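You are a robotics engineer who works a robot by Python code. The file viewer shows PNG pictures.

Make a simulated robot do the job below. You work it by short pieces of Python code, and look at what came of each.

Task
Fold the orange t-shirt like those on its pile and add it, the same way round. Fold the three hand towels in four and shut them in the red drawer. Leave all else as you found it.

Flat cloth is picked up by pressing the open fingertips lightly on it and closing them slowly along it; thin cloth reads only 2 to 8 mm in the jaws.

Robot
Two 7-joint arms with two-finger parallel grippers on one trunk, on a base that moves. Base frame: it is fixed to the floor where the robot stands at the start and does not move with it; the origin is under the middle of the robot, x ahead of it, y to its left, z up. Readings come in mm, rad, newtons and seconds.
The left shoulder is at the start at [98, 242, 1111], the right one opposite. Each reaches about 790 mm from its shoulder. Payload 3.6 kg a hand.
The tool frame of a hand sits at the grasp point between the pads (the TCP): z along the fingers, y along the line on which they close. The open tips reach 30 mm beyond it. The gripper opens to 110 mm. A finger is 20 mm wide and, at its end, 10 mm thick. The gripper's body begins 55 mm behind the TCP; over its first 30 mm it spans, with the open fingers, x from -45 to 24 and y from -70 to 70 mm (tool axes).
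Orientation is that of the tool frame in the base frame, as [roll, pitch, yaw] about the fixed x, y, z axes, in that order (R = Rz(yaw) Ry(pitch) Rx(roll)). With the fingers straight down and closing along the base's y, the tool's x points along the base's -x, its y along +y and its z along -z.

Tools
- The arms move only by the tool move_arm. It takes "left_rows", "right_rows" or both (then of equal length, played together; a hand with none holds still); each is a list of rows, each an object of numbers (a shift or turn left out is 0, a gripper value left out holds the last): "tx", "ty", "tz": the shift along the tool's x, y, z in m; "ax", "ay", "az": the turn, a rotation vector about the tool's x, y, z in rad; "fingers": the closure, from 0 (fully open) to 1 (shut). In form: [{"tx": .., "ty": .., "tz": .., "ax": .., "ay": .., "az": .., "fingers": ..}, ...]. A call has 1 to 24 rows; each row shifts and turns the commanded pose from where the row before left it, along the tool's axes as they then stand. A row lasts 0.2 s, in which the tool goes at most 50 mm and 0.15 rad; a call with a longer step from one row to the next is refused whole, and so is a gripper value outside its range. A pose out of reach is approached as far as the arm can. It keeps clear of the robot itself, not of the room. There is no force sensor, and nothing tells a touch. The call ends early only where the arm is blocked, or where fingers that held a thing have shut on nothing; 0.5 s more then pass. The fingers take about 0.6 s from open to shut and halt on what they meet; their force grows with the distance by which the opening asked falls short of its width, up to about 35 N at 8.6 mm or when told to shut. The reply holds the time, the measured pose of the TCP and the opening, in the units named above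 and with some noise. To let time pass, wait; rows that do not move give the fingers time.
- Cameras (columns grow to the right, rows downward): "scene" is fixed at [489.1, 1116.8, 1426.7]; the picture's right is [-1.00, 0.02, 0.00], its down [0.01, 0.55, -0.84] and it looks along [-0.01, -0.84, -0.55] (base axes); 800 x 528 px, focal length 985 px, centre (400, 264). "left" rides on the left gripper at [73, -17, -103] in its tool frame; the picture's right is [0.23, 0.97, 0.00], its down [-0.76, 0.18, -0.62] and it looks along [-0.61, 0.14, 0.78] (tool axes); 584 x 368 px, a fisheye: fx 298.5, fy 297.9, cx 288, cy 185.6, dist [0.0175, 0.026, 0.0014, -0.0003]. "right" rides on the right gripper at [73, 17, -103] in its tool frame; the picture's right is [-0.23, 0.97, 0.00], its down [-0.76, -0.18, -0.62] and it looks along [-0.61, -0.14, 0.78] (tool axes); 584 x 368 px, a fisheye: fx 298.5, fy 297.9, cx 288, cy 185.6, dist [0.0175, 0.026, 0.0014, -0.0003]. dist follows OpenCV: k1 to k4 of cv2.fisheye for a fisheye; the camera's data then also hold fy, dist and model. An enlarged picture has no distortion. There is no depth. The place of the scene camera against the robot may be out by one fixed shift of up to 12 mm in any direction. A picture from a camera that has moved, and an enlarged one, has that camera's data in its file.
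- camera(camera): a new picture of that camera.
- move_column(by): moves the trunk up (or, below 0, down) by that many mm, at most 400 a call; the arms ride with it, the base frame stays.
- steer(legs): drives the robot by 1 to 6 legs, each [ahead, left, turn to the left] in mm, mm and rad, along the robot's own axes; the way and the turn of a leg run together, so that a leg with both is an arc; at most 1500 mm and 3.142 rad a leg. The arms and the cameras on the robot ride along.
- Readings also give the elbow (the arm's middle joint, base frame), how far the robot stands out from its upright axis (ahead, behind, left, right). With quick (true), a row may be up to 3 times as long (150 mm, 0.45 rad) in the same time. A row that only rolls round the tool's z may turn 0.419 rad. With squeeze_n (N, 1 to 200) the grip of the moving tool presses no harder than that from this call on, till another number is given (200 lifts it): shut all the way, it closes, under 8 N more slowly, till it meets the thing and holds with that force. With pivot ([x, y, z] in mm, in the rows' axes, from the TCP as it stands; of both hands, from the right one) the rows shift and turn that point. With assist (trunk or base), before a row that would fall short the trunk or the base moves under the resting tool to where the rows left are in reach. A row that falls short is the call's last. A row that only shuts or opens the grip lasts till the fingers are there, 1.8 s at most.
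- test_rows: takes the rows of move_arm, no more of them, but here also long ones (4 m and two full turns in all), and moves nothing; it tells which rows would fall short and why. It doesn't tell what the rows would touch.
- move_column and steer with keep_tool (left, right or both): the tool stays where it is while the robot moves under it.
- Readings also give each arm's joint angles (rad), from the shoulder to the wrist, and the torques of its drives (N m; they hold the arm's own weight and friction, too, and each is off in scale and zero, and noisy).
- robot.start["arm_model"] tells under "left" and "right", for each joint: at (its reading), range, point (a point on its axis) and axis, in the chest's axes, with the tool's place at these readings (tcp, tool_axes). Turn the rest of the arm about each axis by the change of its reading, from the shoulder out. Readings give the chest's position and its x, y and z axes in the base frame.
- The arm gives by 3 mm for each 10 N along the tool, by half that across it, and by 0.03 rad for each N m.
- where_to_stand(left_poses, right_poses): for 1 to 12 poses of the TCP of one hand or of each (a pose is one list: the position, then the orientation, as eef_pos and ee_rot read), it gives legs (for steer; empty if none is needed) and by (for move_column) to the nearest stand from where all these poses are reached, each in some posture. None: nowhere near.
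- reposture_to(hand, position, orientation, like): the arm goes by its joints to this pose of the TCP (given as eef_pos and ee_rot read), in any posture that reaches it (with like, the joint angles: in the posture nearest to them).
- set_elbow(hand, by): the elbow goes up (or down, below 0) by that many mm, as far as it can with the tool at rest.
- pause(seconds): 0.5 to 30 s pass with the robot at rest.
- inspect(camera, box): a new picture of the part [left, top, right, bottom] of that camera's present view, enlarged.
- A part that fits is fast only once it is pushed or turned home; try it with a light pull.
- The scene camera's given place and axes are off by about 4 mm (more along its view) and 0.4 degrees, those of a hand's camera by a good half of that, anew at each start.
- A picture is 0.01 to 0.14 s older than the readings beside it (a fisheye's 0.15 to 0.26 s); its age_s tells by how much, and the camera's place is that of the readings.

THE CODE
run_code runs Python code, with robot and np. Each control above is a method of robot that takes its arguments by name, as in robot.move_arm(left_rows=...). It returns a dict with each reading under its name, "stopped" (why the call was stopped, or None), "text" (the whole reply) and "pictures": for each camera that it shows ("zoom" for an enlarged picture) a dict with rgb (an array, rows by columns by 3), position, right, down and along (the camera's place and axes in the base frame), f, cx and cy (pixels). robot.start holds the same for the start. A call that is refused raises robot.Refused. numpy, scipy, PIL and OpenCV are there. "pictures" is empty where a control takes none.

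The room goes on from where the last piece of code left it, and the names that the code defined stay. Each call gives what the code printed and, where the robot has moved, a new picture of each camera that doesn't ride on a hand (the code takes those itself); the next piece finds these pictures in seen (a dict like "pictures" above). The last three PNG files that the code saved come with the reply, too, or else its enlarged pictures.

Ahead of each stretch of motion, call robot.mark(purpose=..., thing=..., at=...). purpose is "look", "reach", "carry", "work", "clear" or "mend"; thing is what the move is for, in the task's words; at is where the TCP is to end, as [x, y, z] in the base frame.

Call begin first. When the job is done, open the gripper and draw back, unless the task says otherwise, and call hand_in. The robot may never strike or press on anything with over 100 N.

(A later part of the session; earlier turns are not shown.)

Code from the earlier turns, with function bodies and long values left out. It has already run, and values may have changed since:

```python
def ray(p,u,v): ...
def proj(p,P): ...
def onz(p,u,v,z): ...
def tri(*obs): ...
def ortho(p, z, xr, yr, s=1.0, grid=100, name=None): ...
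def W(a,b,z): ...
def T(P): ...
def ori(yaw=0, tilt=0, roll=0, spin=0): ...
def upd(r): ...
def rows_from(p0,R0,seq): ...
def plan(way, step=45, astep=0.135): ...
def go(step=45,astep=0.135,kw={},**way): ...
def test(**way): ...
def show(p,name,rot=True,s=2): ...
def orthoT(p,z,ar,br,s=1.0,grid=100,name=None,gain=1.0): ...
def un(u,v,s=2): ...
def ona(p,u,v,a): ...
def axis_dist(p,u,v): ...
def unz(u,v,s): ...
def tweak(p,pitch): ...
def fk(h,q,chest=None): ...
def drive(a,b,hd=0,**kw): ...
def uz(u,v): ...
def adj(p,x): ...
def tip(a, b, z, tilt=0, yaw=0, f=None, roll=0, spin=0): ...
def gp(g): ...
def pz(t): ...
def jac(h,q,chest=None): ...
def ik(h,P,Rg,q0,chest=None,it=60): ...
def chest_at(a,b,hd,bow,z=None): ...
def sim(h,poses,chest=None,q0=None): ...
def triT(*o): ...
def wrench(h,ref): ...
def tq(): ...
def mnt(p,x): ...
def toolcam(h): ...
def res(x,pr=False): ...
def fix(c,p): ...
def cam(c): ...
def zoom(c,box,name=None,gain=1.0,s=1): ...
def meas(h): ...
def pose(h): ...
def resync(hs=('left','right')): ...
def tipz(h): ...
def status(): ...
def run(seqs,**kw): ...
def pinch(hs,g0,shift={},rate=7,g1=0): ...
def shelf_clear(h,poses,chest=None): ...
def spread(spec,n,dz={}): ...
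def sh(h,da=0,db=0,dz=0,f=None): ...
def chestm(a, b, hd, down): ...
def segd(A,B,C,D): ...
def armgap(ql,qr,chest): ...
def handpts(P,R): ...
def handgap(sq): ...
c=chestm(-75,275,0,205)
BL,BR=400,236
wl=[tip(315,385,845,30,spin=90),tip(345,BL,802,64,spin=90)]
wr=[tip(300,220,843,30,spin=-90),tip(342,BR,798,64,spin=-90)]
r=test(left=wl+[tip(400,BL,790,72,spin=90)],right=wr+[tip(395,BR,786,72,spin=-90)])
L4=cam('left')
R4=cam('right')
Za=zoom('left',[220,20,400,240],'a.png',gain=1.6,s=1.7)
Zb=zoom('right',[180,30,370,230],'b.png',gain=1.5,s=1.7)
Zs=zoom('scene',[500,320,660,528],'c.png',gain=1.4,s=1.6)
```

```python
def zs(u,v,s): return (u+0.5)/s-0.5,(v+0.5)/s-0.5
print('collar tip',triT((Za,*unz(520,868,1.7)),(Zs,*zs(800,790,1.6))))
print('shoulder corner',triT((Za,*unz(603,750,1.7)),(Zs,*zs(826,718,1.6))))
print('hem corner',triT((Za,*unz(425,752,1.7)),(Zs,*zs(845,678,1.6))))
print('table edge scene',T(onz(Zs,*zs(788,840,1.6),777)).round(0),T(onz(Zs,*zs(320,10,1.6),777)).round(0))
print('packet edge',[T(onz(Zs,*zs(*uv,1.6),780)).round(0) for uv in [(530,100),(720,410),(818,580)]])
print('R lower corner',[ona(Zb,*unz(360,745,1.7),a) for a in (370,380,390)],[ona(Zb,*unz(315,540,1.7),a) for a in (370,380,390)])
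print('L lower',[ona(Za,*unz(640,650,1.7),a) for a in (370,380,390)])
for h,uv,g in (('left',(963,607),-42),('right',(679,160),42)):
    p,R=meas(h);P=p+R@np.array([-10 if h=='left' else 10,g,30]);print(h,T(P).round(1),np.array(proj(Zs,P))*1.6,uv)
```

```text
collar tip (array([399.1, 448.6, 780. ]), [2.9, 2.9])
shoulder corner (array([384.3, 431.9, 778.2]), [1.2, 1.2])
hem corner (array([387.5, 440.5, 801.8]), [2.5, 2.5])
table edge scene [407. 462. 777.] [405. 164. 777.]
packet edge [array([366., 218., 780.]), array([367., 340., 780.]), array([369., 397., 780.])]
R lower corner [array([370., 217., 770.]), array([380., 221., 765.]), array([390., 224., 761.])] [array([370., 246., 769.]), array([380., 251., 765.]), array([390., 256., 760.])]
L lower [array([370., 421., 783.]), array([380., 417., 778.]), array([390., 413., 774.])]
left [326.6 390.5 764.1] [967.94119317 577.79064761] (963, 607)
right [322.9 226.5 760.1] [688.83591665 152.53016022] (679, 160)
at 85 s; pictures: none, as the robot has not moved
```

```python
def tipc(a,b,z,tilt=0,yaw=0,f=None,roll=0,spin=0):
    R=ori(yaw,tilt,roll,spin);return (W(a,b,z)-30*R[:,2],R,f)
wl=[tipc(368,BL,792,72,spin=90),tipc(400,BL,786,76,spin=90)];wr=[tipc(364,BR,786,72,spin=-90),tipc(397,BR,779,76,spin=-90)]
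robot.mark(purpose='reach',thing='orange t-shirt',at=wl[-1][0].round().tolist())
if go(left=wl,right=wr,step=[25,17]):
    status()
    pinch(['left','right'],84,{'left':(0,0,4),'right':(0,0,4)},rate=13);status()
L4=cam('left');R4=cam('right');show(L4,'a.png');show(R4,'b.png')
```

```text
left tip [399.8 399.9 785.6] lag [-0.2 -0.1 -0.4] z [ 0.97  0.   -0.24] gap 84.2 elb [204. 652. 981.] wr [186. 399. 840.] q [ 0.99  0.53 -1.99  1.87 -0.03 -1.94  1.08]
right tip [396.5 236.2 779.2] lag [-0.5  0.3  0.2] z [ 0.97 -0.   -0.24] gap 83.9 elb [ 257.   14. 1001.] wr [183. 237. 832.] q [ 1.18  0.13 -2.26  1.69  0.47 -2.22  1.44]
base [-70. 275.] -0.007 chest [ -18.  275. 1182.] bow 8.7 trunk [-295.0, 468.0] t 86.8 stopped None
left tip [400.  399.8 790.4] lag [-0.  -0.2  0.3] z [ 0.97  0.   -0.24] gap 7.9 elb [204. 653. 982.] wr [186. 400. 843.] q [ 0.99  0.54 -1.99  1.88 -0.03 -1.94  1.07]
right tip [397.3 236.1 783.5] lag [0.3 0.2 0.5] z [ 0.97 -0.   -0.24] gap 7.2 elb [ 258.   12. 1003.] wr [183. 236. 837.] q [ 1.18  0.14 -2.25  1.71  0.47 -2.22  1.43]
base [-70. 275.] -0.007 chest [ -18.  275. 1182.] bow 8.7 trunk [-295.0, 468.0] t 95.0 stopped None
at 95 s; pictures: scene, a.png, b.png
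```

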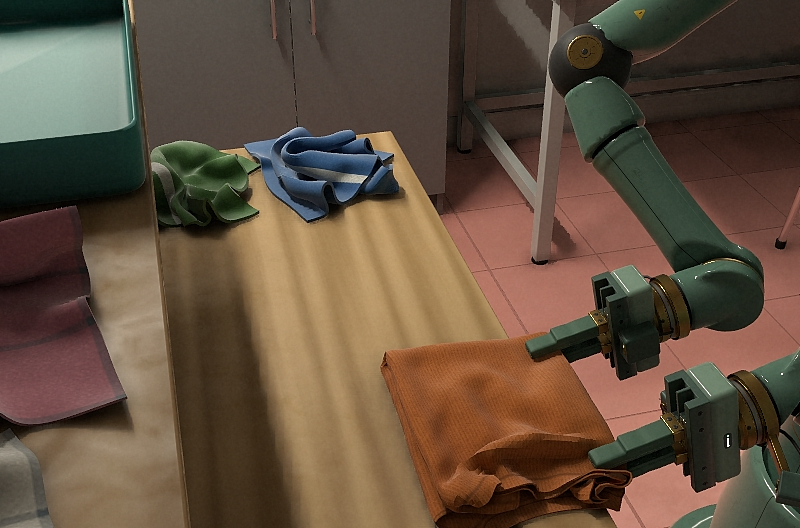

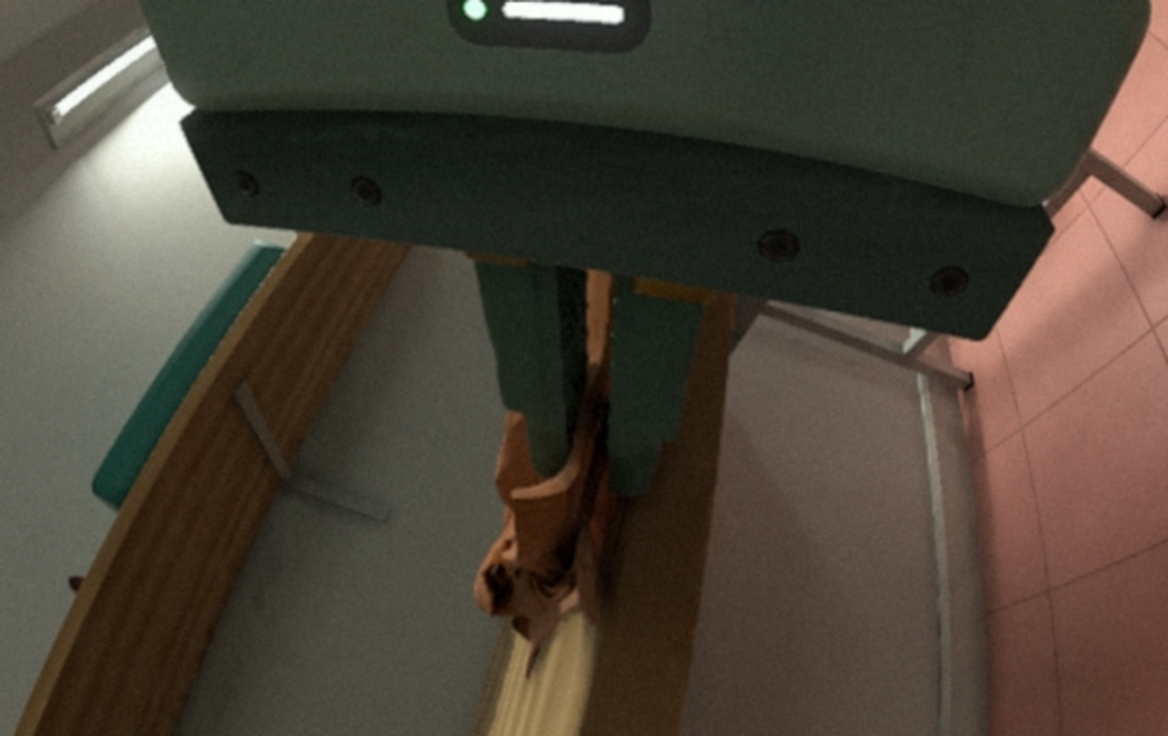

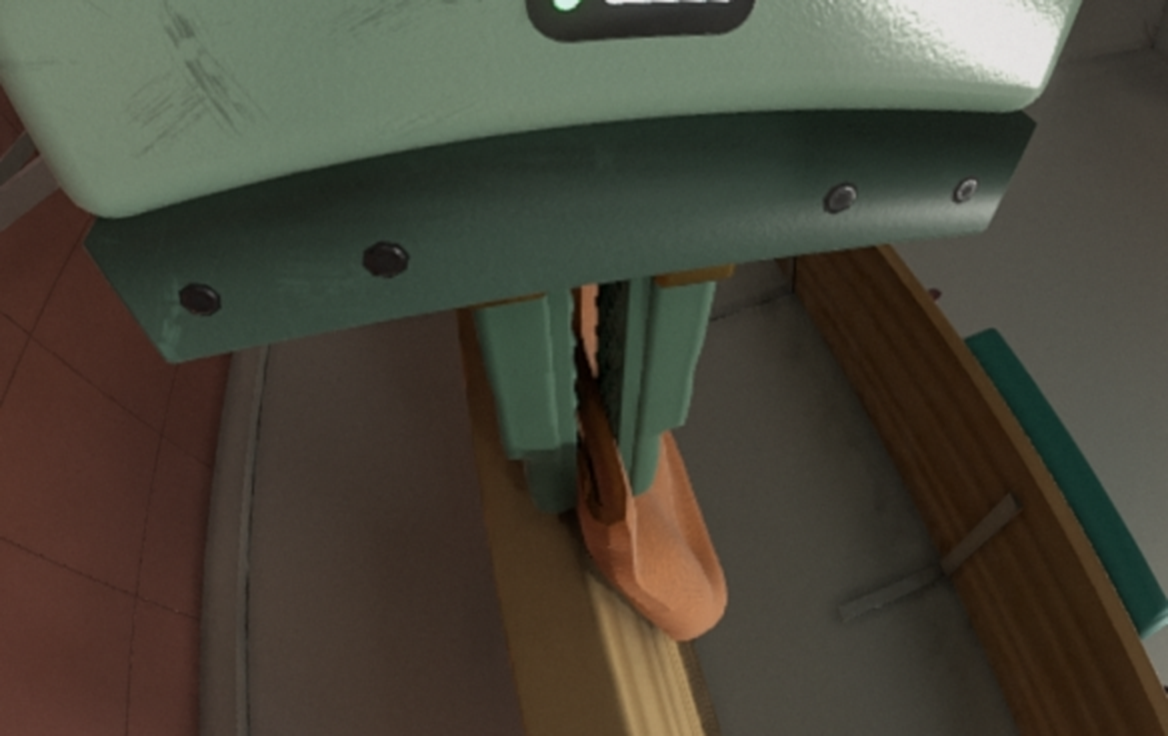

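```python
path=[(402,30,72),(402,85,58),(396,140,44),(380,192,28)]
wl=[tipc(a,BL,790+z,t,spin=90) for a,z,t in path];wr=[tipc(a-2,BR,784+z,t,spin=-90) for a,z,t in path]
r=test(left=wl,right=wr)
robot.mark(purpose='work',thing='orange t-shirt',at=W(522,BL,835).round().tolist())
if 'every row' in r['text']: go(left=wl,right=wr,step=26,astep=0.1);status()
L4=cam('left');R4=cam('right');show(L4,'a.png');show(R4,'b.png')
```

```text
every row is in reach
left tip [379.3 400.1 982.8] lag [-0.7  0.2  0.8] z [ 0.47 -0.   -0.88] gap 7.6 elb [ 261.  687. 1138.] wr [ 276.  401. 1178.] q [ 1.54  0.67 -1.39  2.31  1.75 -2.13  0.72]
right tip [378.1 236.4 977. ] lag [0.1 0.3 1. ] z [ 0.47  0.   -0.88] gap 7.0 elb [ 301.  -53. 1183.] wr [ 274.  235. 1172.] q [ 1.74  0.36 -1.61  2.13  1.74 -1.98  0.84]
base [-71. 275.] -0.007 chest [ -18.  275. 1182.] bow 8.7 trunk [-295.0, 468.0] t 98.9 stopped None
at 99 s; pictures: scene, a.png, b.png
```

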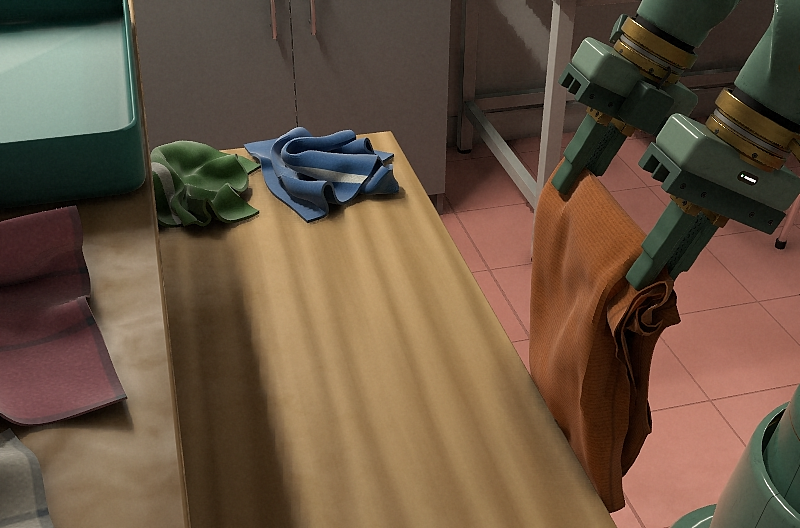

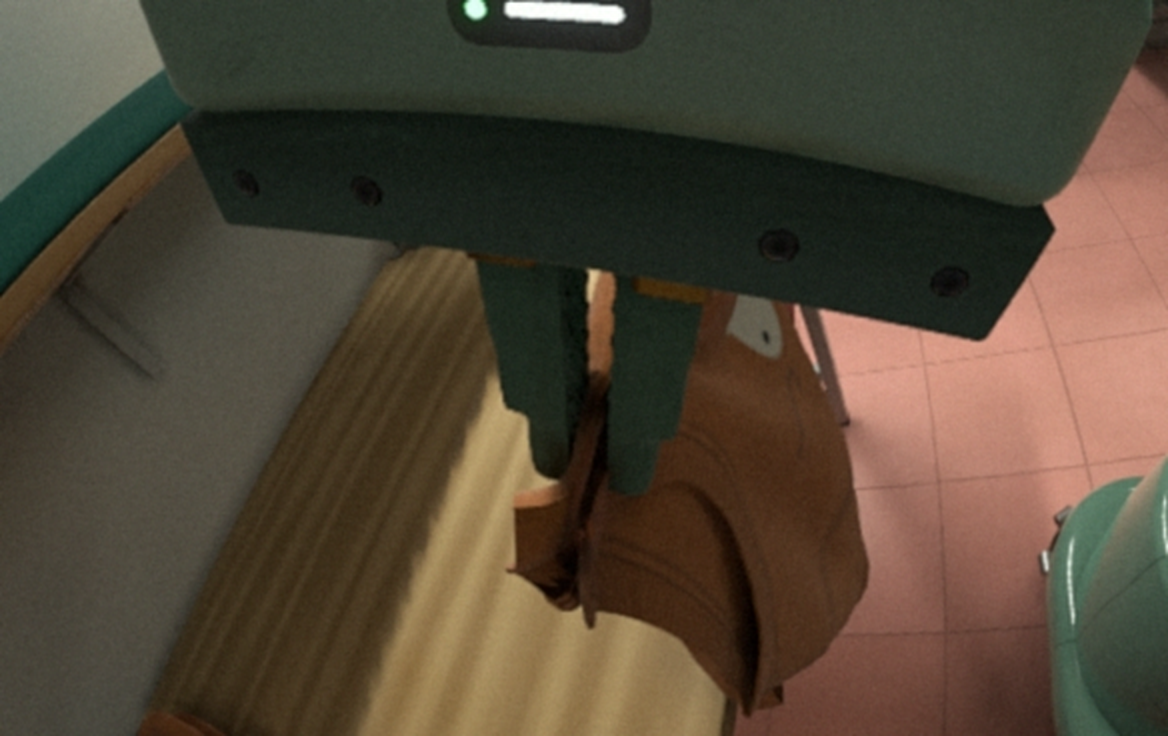

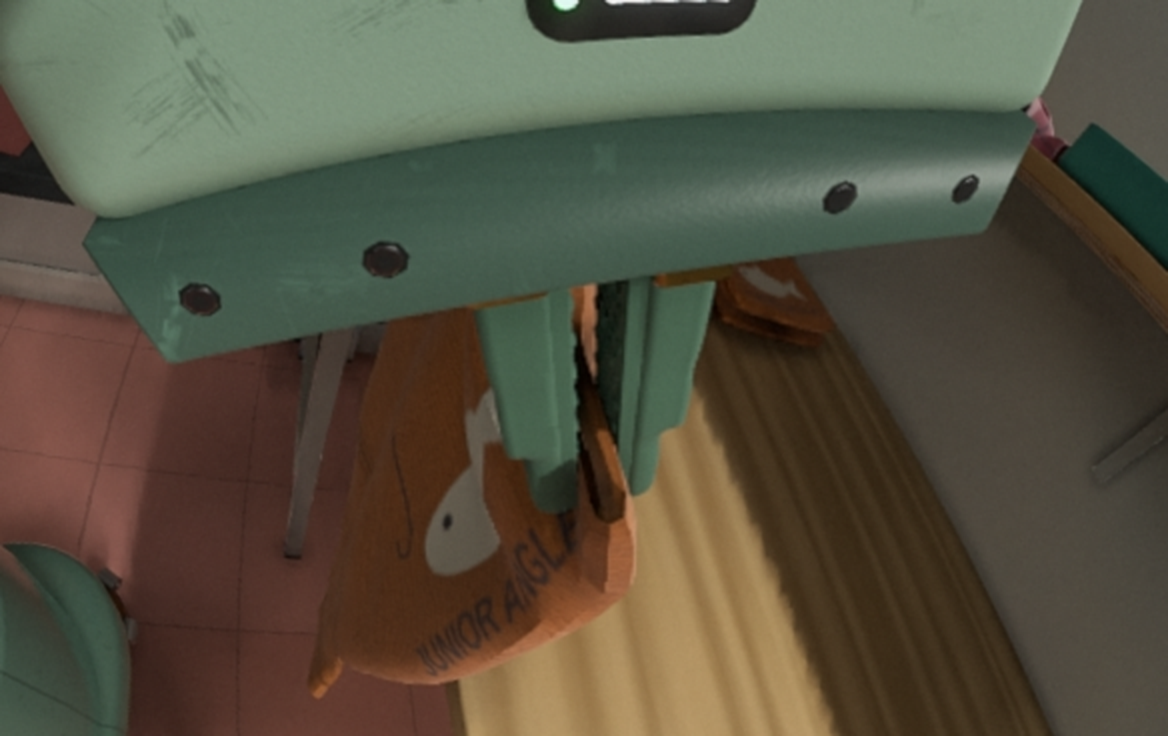

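```python
S=cam('scene')
print(triT((S,650,437),(L4,*un(745,715))),triT((S,622,505),(L4,*un(780,705))))
for z in (800,815,830): print(z,T(onz(S,612,512,z)).round(0),T(onz(S,531,375,z)).round(0),T(onz(R4,*un(320,690),z)).round(0),T(onz(R4,*un(440,684),z)).round(0))
zoom('scene',[500,160,720,528],'c.png',gain=1.6,s=1.6)
```

```text
(array([374. , 442.1, 852.2]), [3.2, 3.2]) (array([380.3, 424.3, 756.6]), [0.6, 0.6])
800 [415. 464. 800.] [417. 281. 800.] [328. 220. 800.] [385. 221. 800.]
815 [422. 477. 815.] [424. 298. 815.] [327. 217. 815.] [380. 218. 815.]
830 [430. 489. 830.] [432. 314. 830.] [325. 214. 830.] [376. 215. 830.]
at 101 s; pictures: c.png
```

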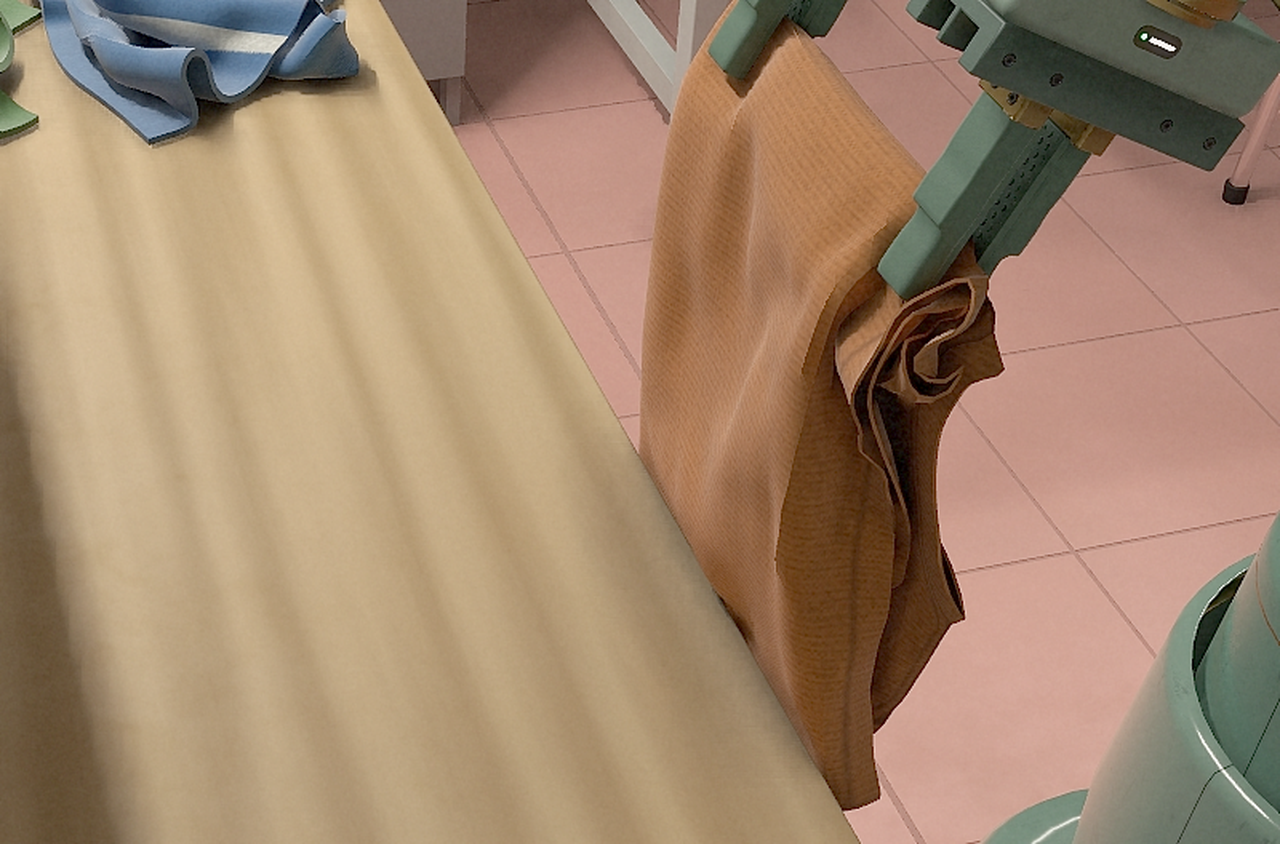

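```python
robot.mark(purpose='mend',thing='orange t-shirt',at=W(420,BL,960).round().tolist())
go(left=[tipc(383,BL,1022,20,spin=90)],right=[tipc(381,BR,1016,20,spin=-90)],step=22)
r=drive(62,275,0);resync();status()
S=cam('scene');zoom('scene',[330,60,640,500],'c.png',gain=1.5,s=1.6)
L4=cam('left');R4=cam('right');show(L4,'a.png');show(R4,'b.png')
```

```text
left tip [ 516.5  402.3 1021.7] lag [0. 0. 0.] z [ 0.34  0.   -0.94] gap 7.6 elb [ 399.  683. 1177.] wr [ 442.  402. 1229.] q [ 1.69  0.65 -1.36  2.18  2.05 -2.14  0.65]
right tip [ 516.3  238.4 1016.3] lag [0. 0. 0.] z [ 0.34  0.   -0.94] gap 7.0 elb [ 435.  -51. 1214.] wr [ 441.  238. 1223.] q [ 1.83  0.37 -1.54  2.01  2.   -1.98  0.71]
base [ 59. 273.] 0.001 chest [ 116.  275. 1182.] bow 8.8 trunk [-296.0, 468.0] t 104.1 stopped None
at 105 s; pictures: scene, c.png, a.png, b.png
```

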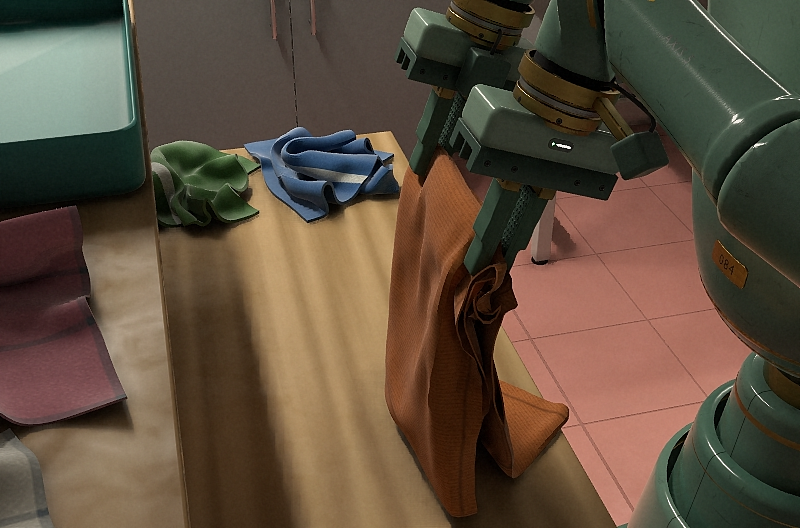

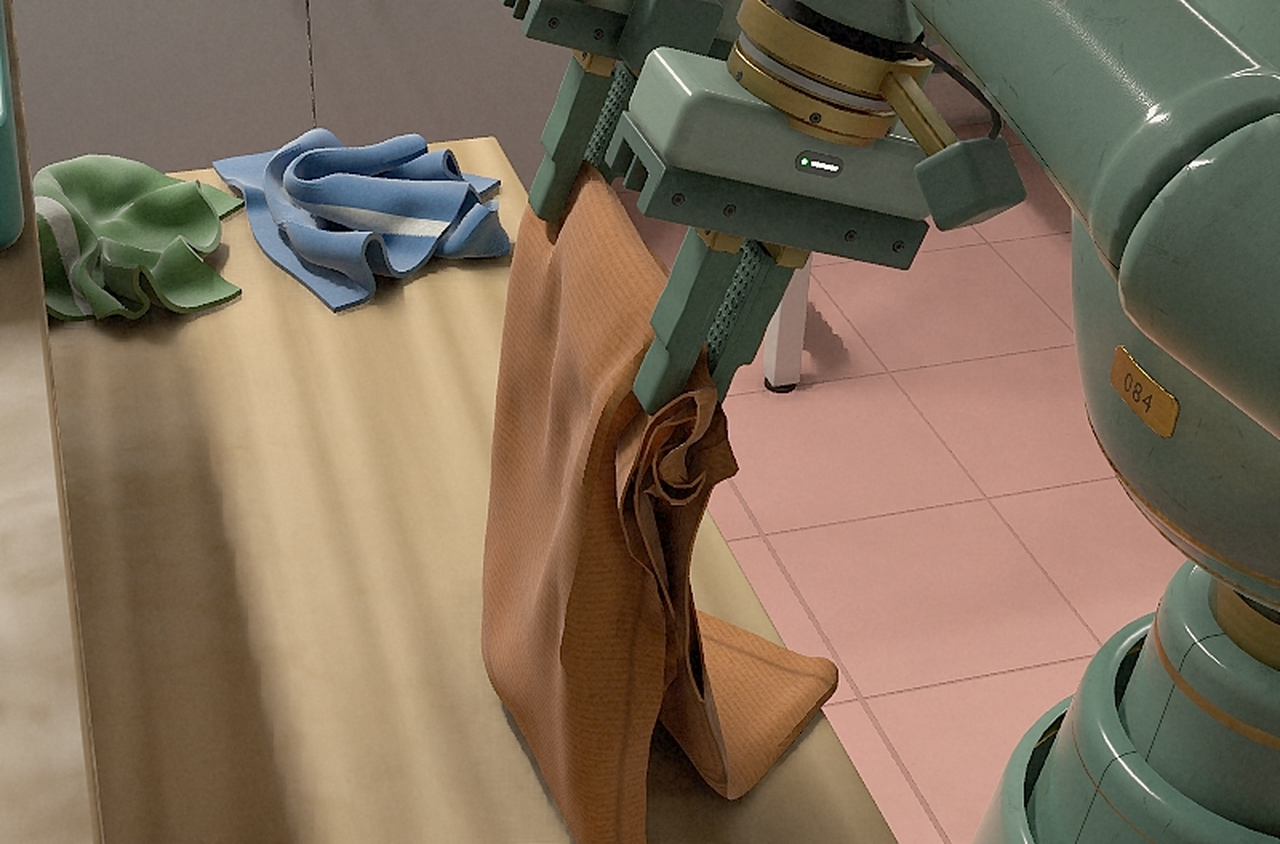

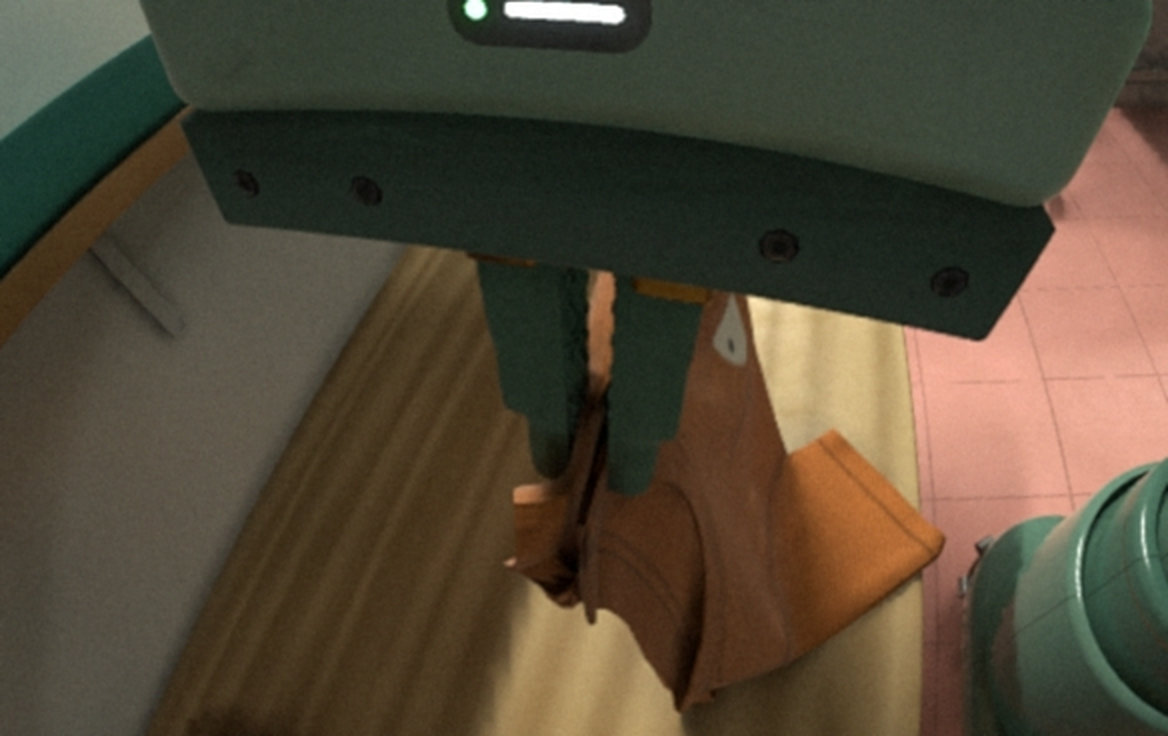

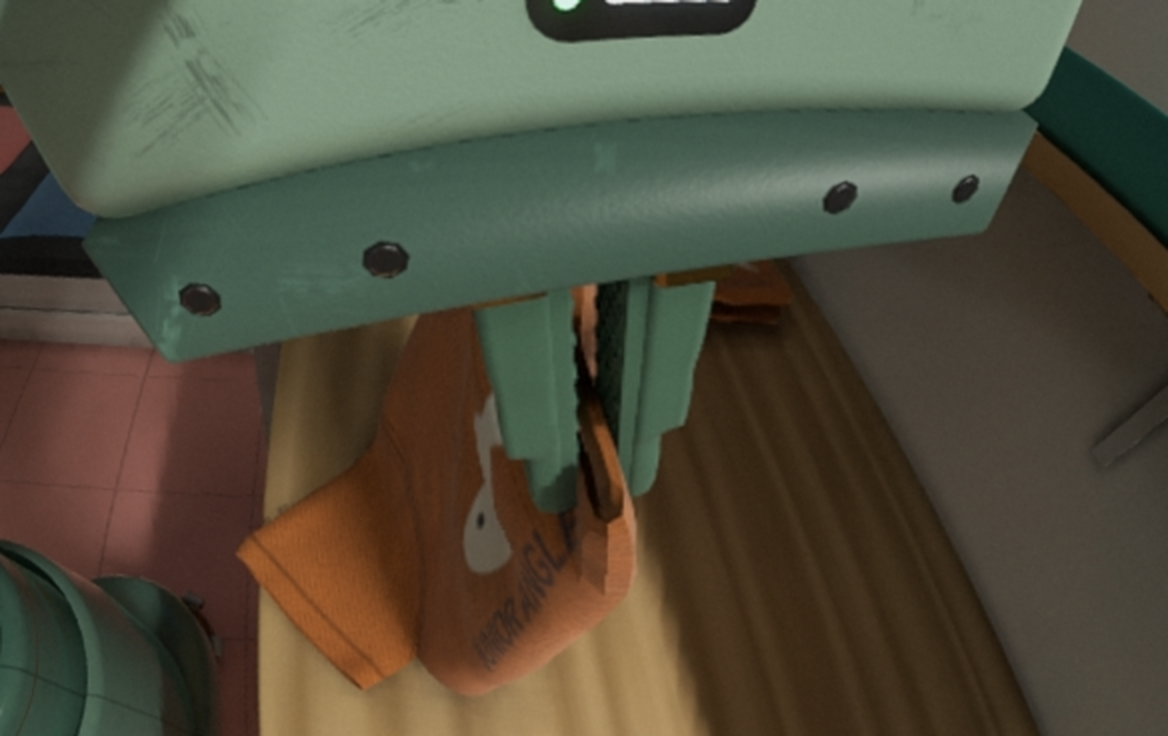

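```python
path=[(545,1085,20),(600,1135,20),(640,1140,20),(603,1108,18),(512,1025,16),(421,945,14)]
wl=[tipc(a,402,z+3,t,spin=90) for a,z,t in path];wr=[tipc(a-1,238,z-3,t,spin=-90) for a,z,t in path]
r=test(left=wl,right=wr)
sq=plan(dict(left=wl,right=wr),step=24,astep=0.1);print(shelf_clear('left',sq['left']),shelf_clear('right',sq['right']))
robot.mark(purpose='mend',thing='orange t-shirt',at=wl[-1][0].round().tolist())
if 'every row' in r['text']:
    go(left=wl[:3],right=wr[:3],step=28);status()
    L4=cam('left');R4=cam('right');show(L4,'a.png');show(R4,'b.png')
```

```text
every row is in reach
(120, 0) (121, 0)
left tip [ 639.   401.6 1143. ] lag [-1.  -0.5  0. ] z [ 0.34  0.   -0.94] gap 7.6 elb [ 423.  626. 1235.] wr [ 563.  401. 1350.] q [ 1.88  0.44 -1.24  1.52  2.2  -2.27  0.27]
right tip [ 638.2  237.3 1136.4] lag [-0.8 -0.7 -0.6] z [ 0.34 -0.   -0.94] gap 7.0 elb [ 435.   -8. 1259.] wr [ 562.  238. 1343.] q [ 1.96  0.22 -1.38  1.37  2.16 -2.12  0.29]
base [ 59. 273.] 0.001 chest [ 115.  275. 1182.] bow 8.7 trunk [-296.0, 468.0] t 107.2 stopped None
at 107 s; pictures: scene, a.png, b.png
```

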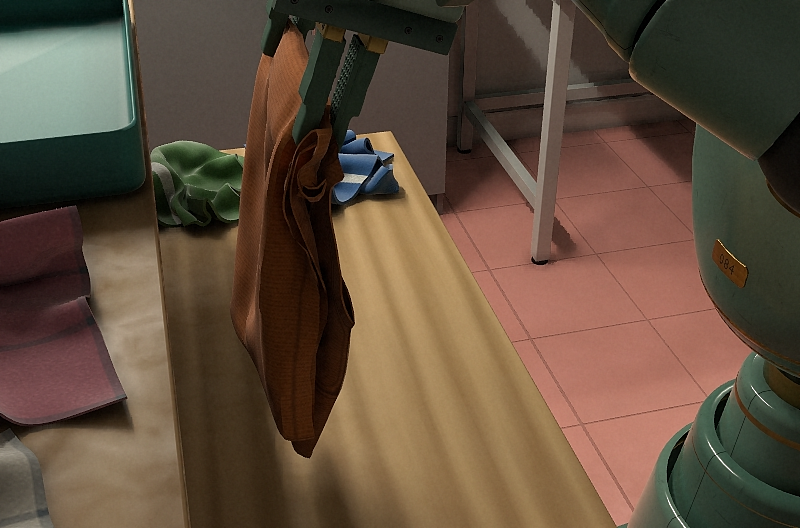

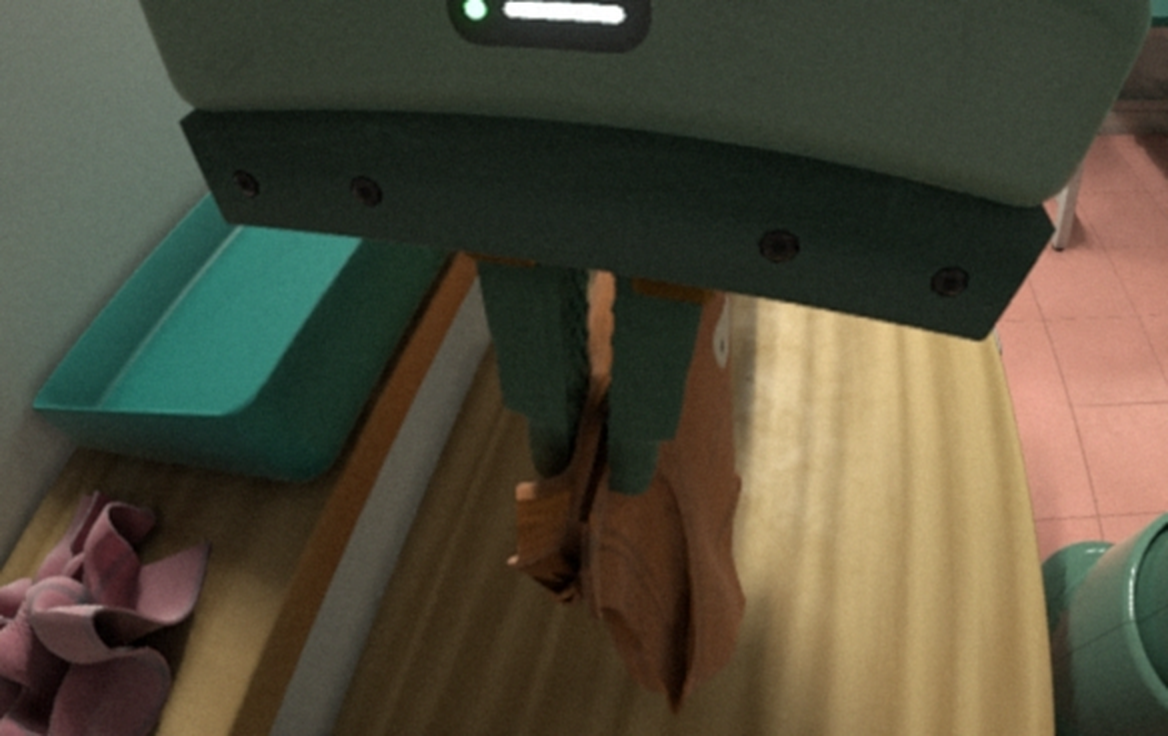

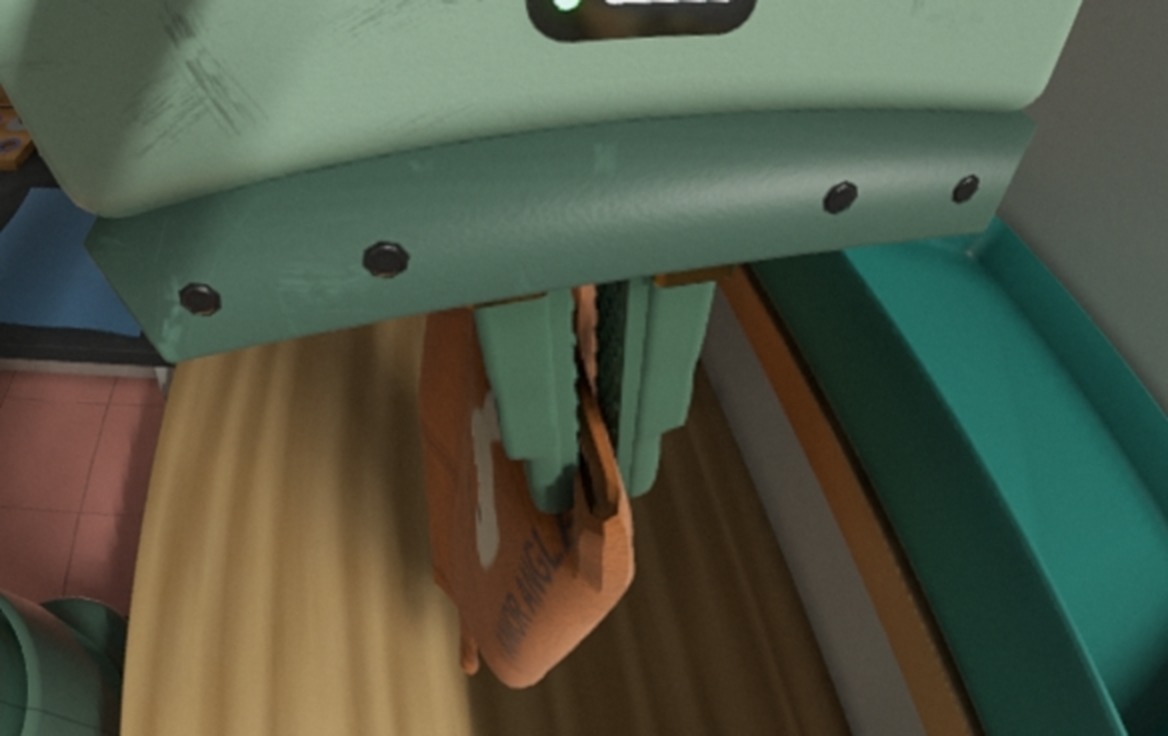

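```python
go(left=wl[3:],right=wr[3:],step=22);status()
L4=cam('left');R4=cam('right');show(L4,'a.png');show(R4,'b.png')
```

```text
left tip [421.  401.9 948.5] lag [-0.  -0.1  0.5] z [ 0.24  0.   -0.97] gap 7.4 elb [ 392.  689. 1143.] wr [ 366.  401. 1162.] q [ 1.57  0.68 -1.5   2.45  1.95 -2.09  0.88]
right tip [419.3 237.4 942.2] lag [-0.7 -0.6  0.2] z [ 0.24  0.   -0.97] gap 7.0 elb [ 438.  -41. 1183.] wr [ 365.  237. 1156.] q [ 1.74  0.33 -1.68  2.26  1.9  -1.91  0.98]
base [ 59. 273.] 0.001 chest [ 115.  275. 1183.] bow 8.7 trunk [-296.0, 468.0] t 113.6 stopped None
at 114 s; pictures: scene, a.png, b.png
```

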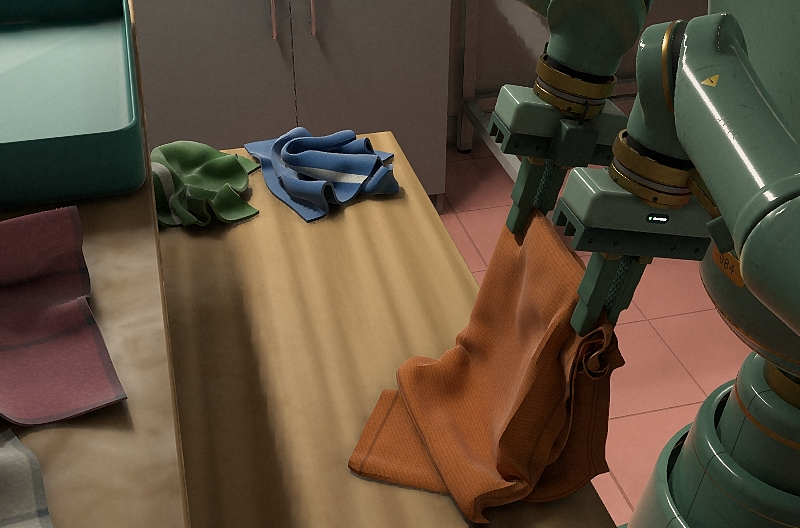

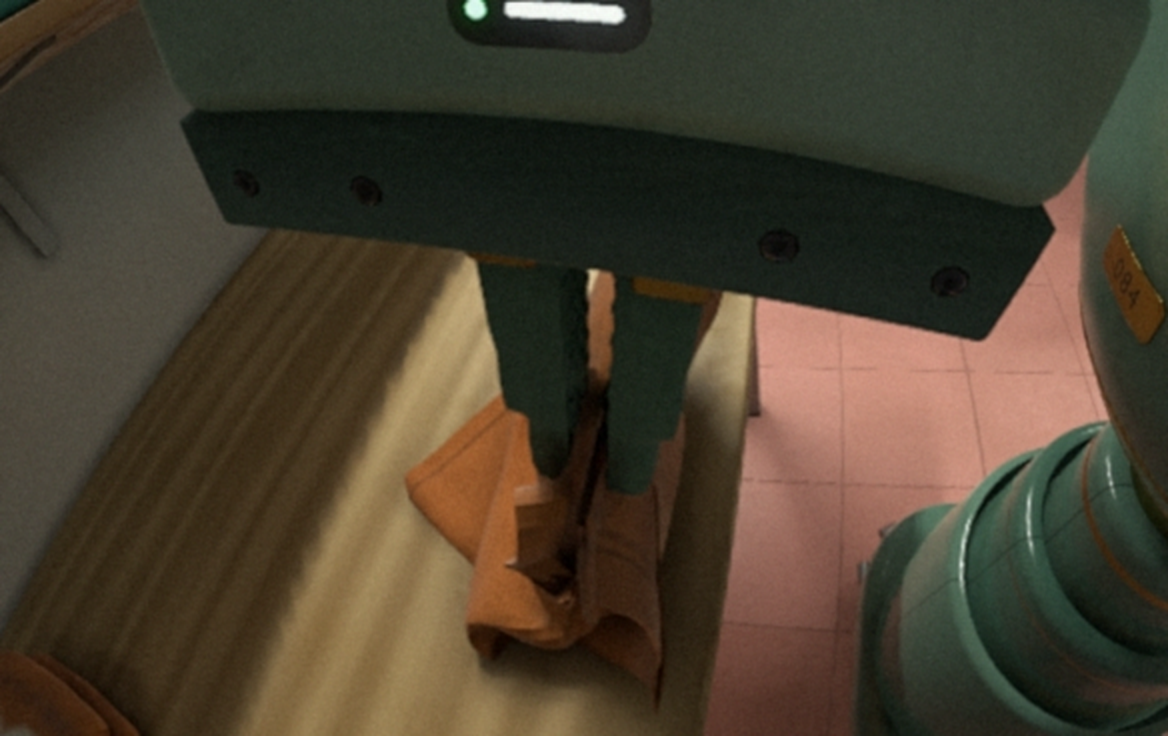

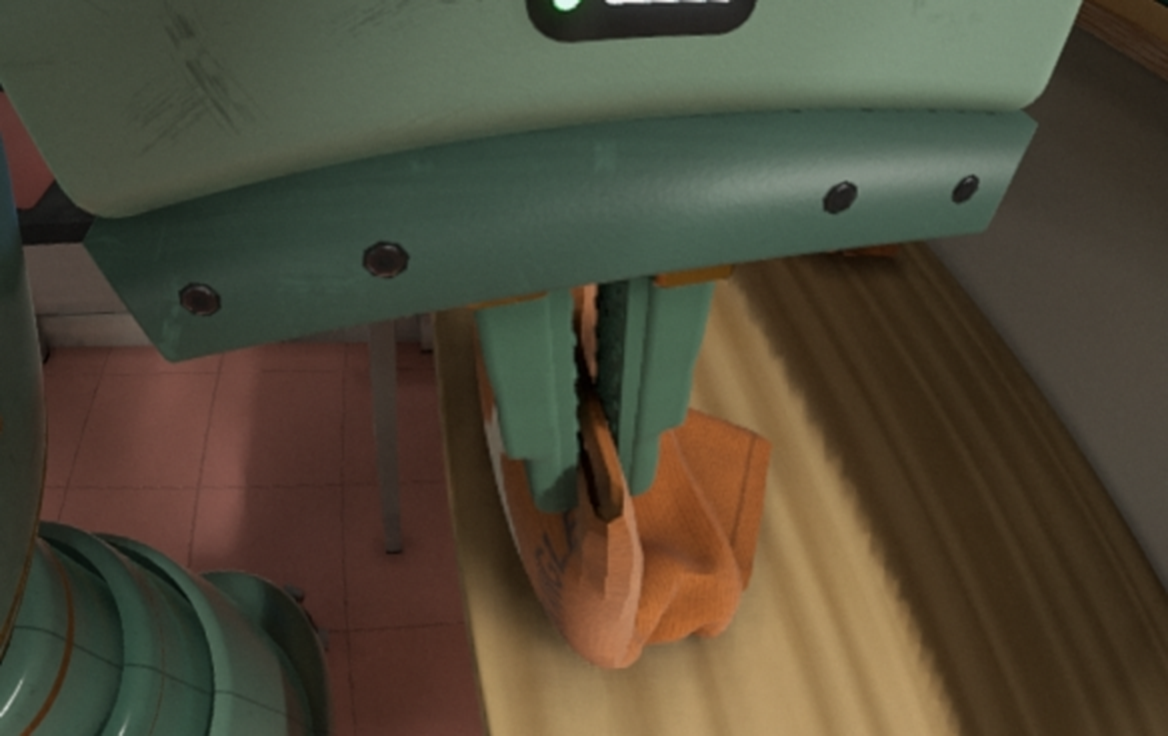

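```python
path=[(468,937,6),(517,911,-4),(555,868,-13),(578,820,-21)]
wl=[tipc(a,402,z+3,t,spin=90) for a,z,t in path];wr=[tipc(a-1,238,z-3,t,spin=-90) for a,z,t in path]
r=test(left=wl,right=wr)
robot.mark(purpose='work',thing='orange t-shirt',at=wl[-1][0].round().tolist())
if 'every row' in r['text']:
    go(left=wl,right=wr,step=22,astep=0.1);status()
L4=cam('left');R4=cam('right');show(L4,'a.png');show(R4,'b.png')
```

```text
every row is in reach
left tip [577.8 402.  823.6] lag [-0.2  0.   0.6] z [-0.36 -0.   -0.93] gap 7.4 elb [ 424.  570. 1073.] wr [ 656.  401. 1029.] q [ 1.35  0.26 -1.37  0.99  2.2  -2.15 -0.1 ]
right tip [576.  236.8 817.5] lag [-1.1 -1.1  0.5] z [-0.36 -0.   -0.93] gap 7.0 elb [ 431.   63. 1085.] wr [ 654.  237. 1023.] q [ 1.4   0.   -1.51  0.75  2.23 -2.02 -0.14]
base [ 59. 273.] 0.001 chest [ 115.  274. 1183.] bow 8.7 trunk [-296.0, 468.0] t 116.9 stopped None
at 117 s; pictures: scene, a.png, b.png
```

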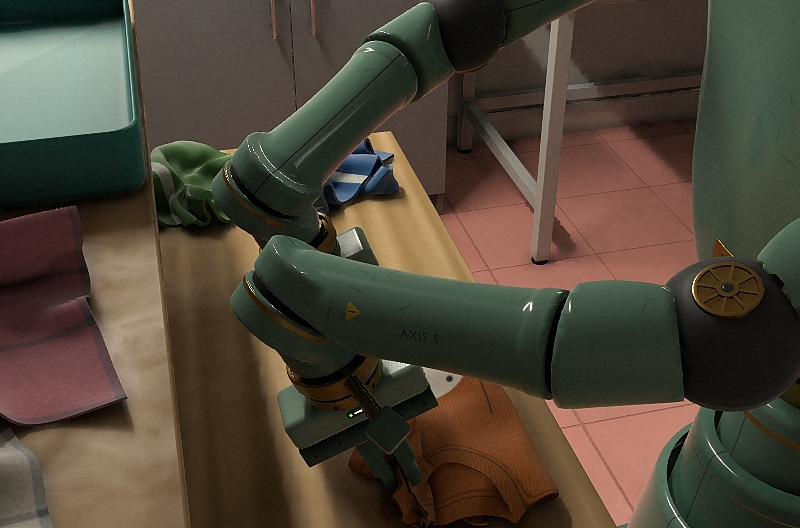

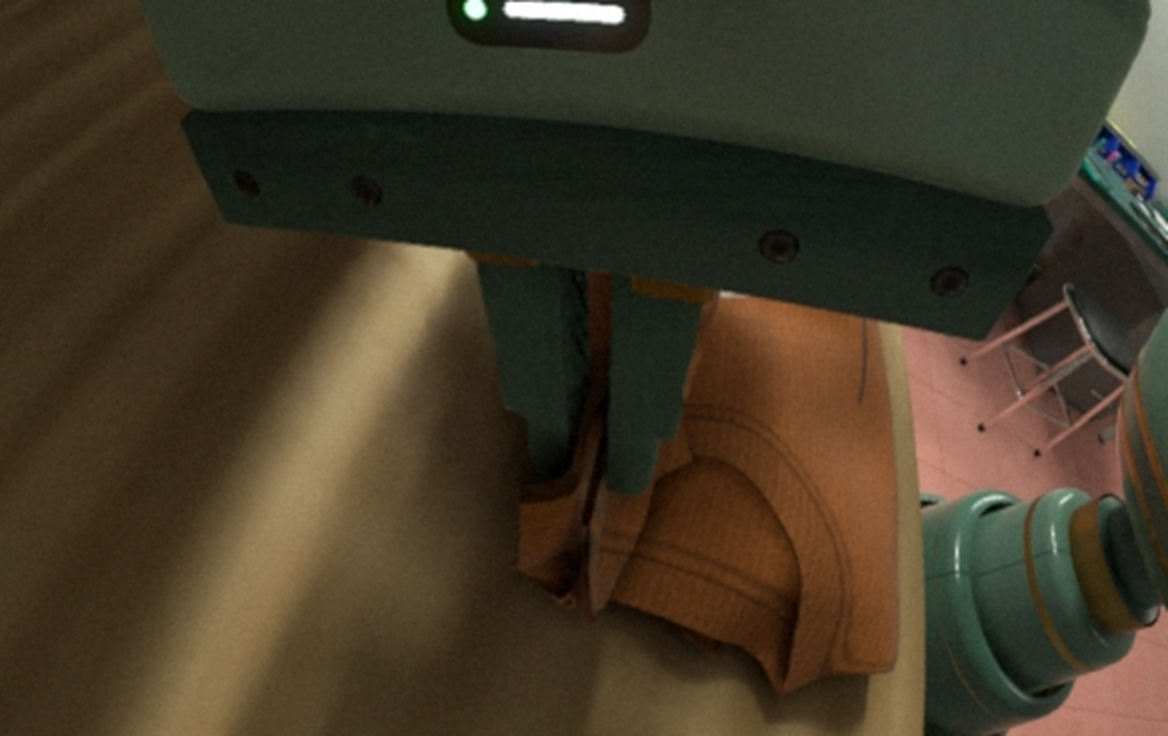

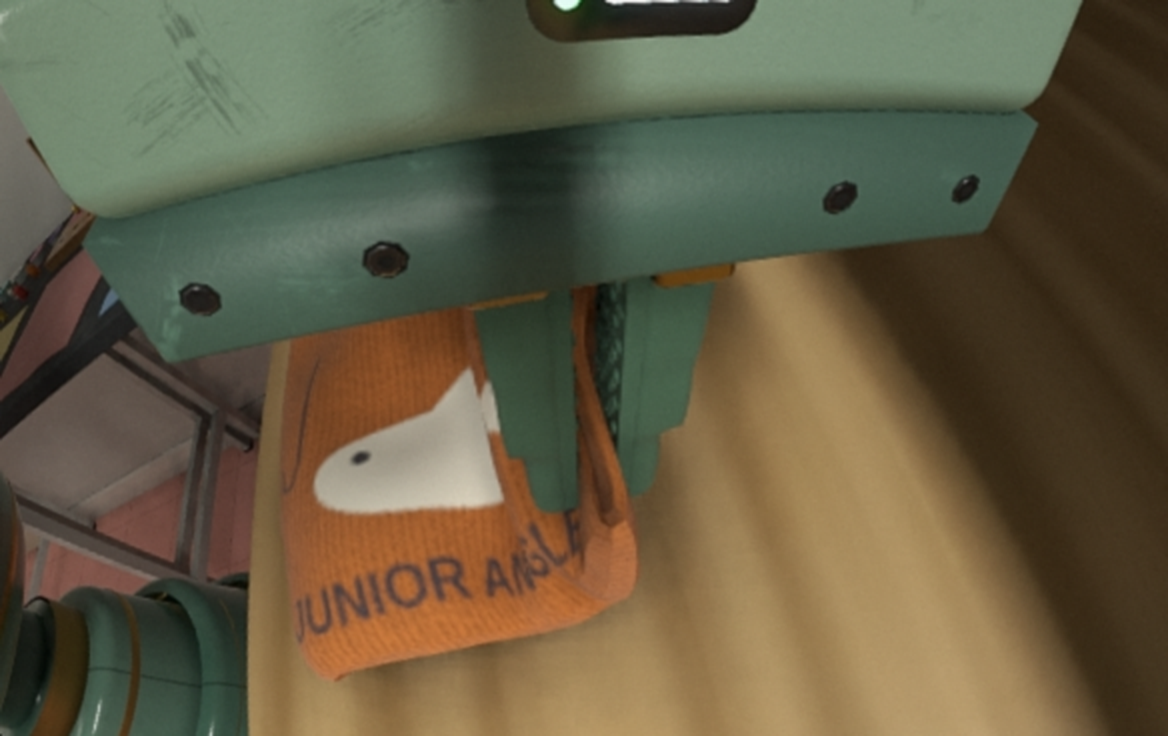

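```python
print([T(onz(L4,*un(*uv),800)).round(0) for uv in [(893,668),(885,400),(785,690)]],[T(onz(R4,*un(*uv),797)).round(0) for uv in [(300,640),(285,400)]])
path=[(586,821,-16,gp(34)),(606,819,-6,None),(632,817,4,None),(648,820,10,None),(630,870,6,gp(60))]
wl=[tipc(a,402,z+3,t,spin=90,f=f) for a,z,t,f in path];wr=[tipc(a-1,238,z-3,t,spin=-90,f=f) for a,z,t,f in path]
r=test(left=wl,right=wr)
robot.mark(purpose='clear',thing='orange t-shirt',at=wl[-1][0].round().tolist())
if 'every row' in r['text']:
    go(left=wl,right=wr,step=[12,14,14,16,40],astep=0.1);status()
L4=cam('left');R4=cam('right');show(L4,'a.png');show(R4,'b.png')
```

```text
[array([451., 430., 800.]), array([452., 313., 800.]), array([498., 445., 800.])] [array([457., 224., 797.]), array([444., 333., 797.])]
every row is in reach
left tip [630.3 402.1 873.2] lag [0.2 0.1 0.2] z [ 0.11 -0.   -0.99] gap 60.3 elb [ 415.  620. 1086.] wr [ 606.  402. 1093.] q [ 1.37  0.42 -1.31  1.42  1.76 -1.9  -0.02]
right tip [628.  237.8 867.4] lag [-1.  -0.2  0.4] z [ 0.1  -0.   -0.99] gap 59.9 elb [ 438.    1. 1112.] wr [ 605.  238. 1087.] q [ 1.5   0.19 -1.52  1.25  1.81 -1.75  0.04]
base [ 59. 273.] 0.001 chest [ 115.  275. 1183.] bow 8.7 trunk [-296.0, 468.0] t 119.6 stopped None
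at 120 s; pictures: scene, a.png, b.png
```

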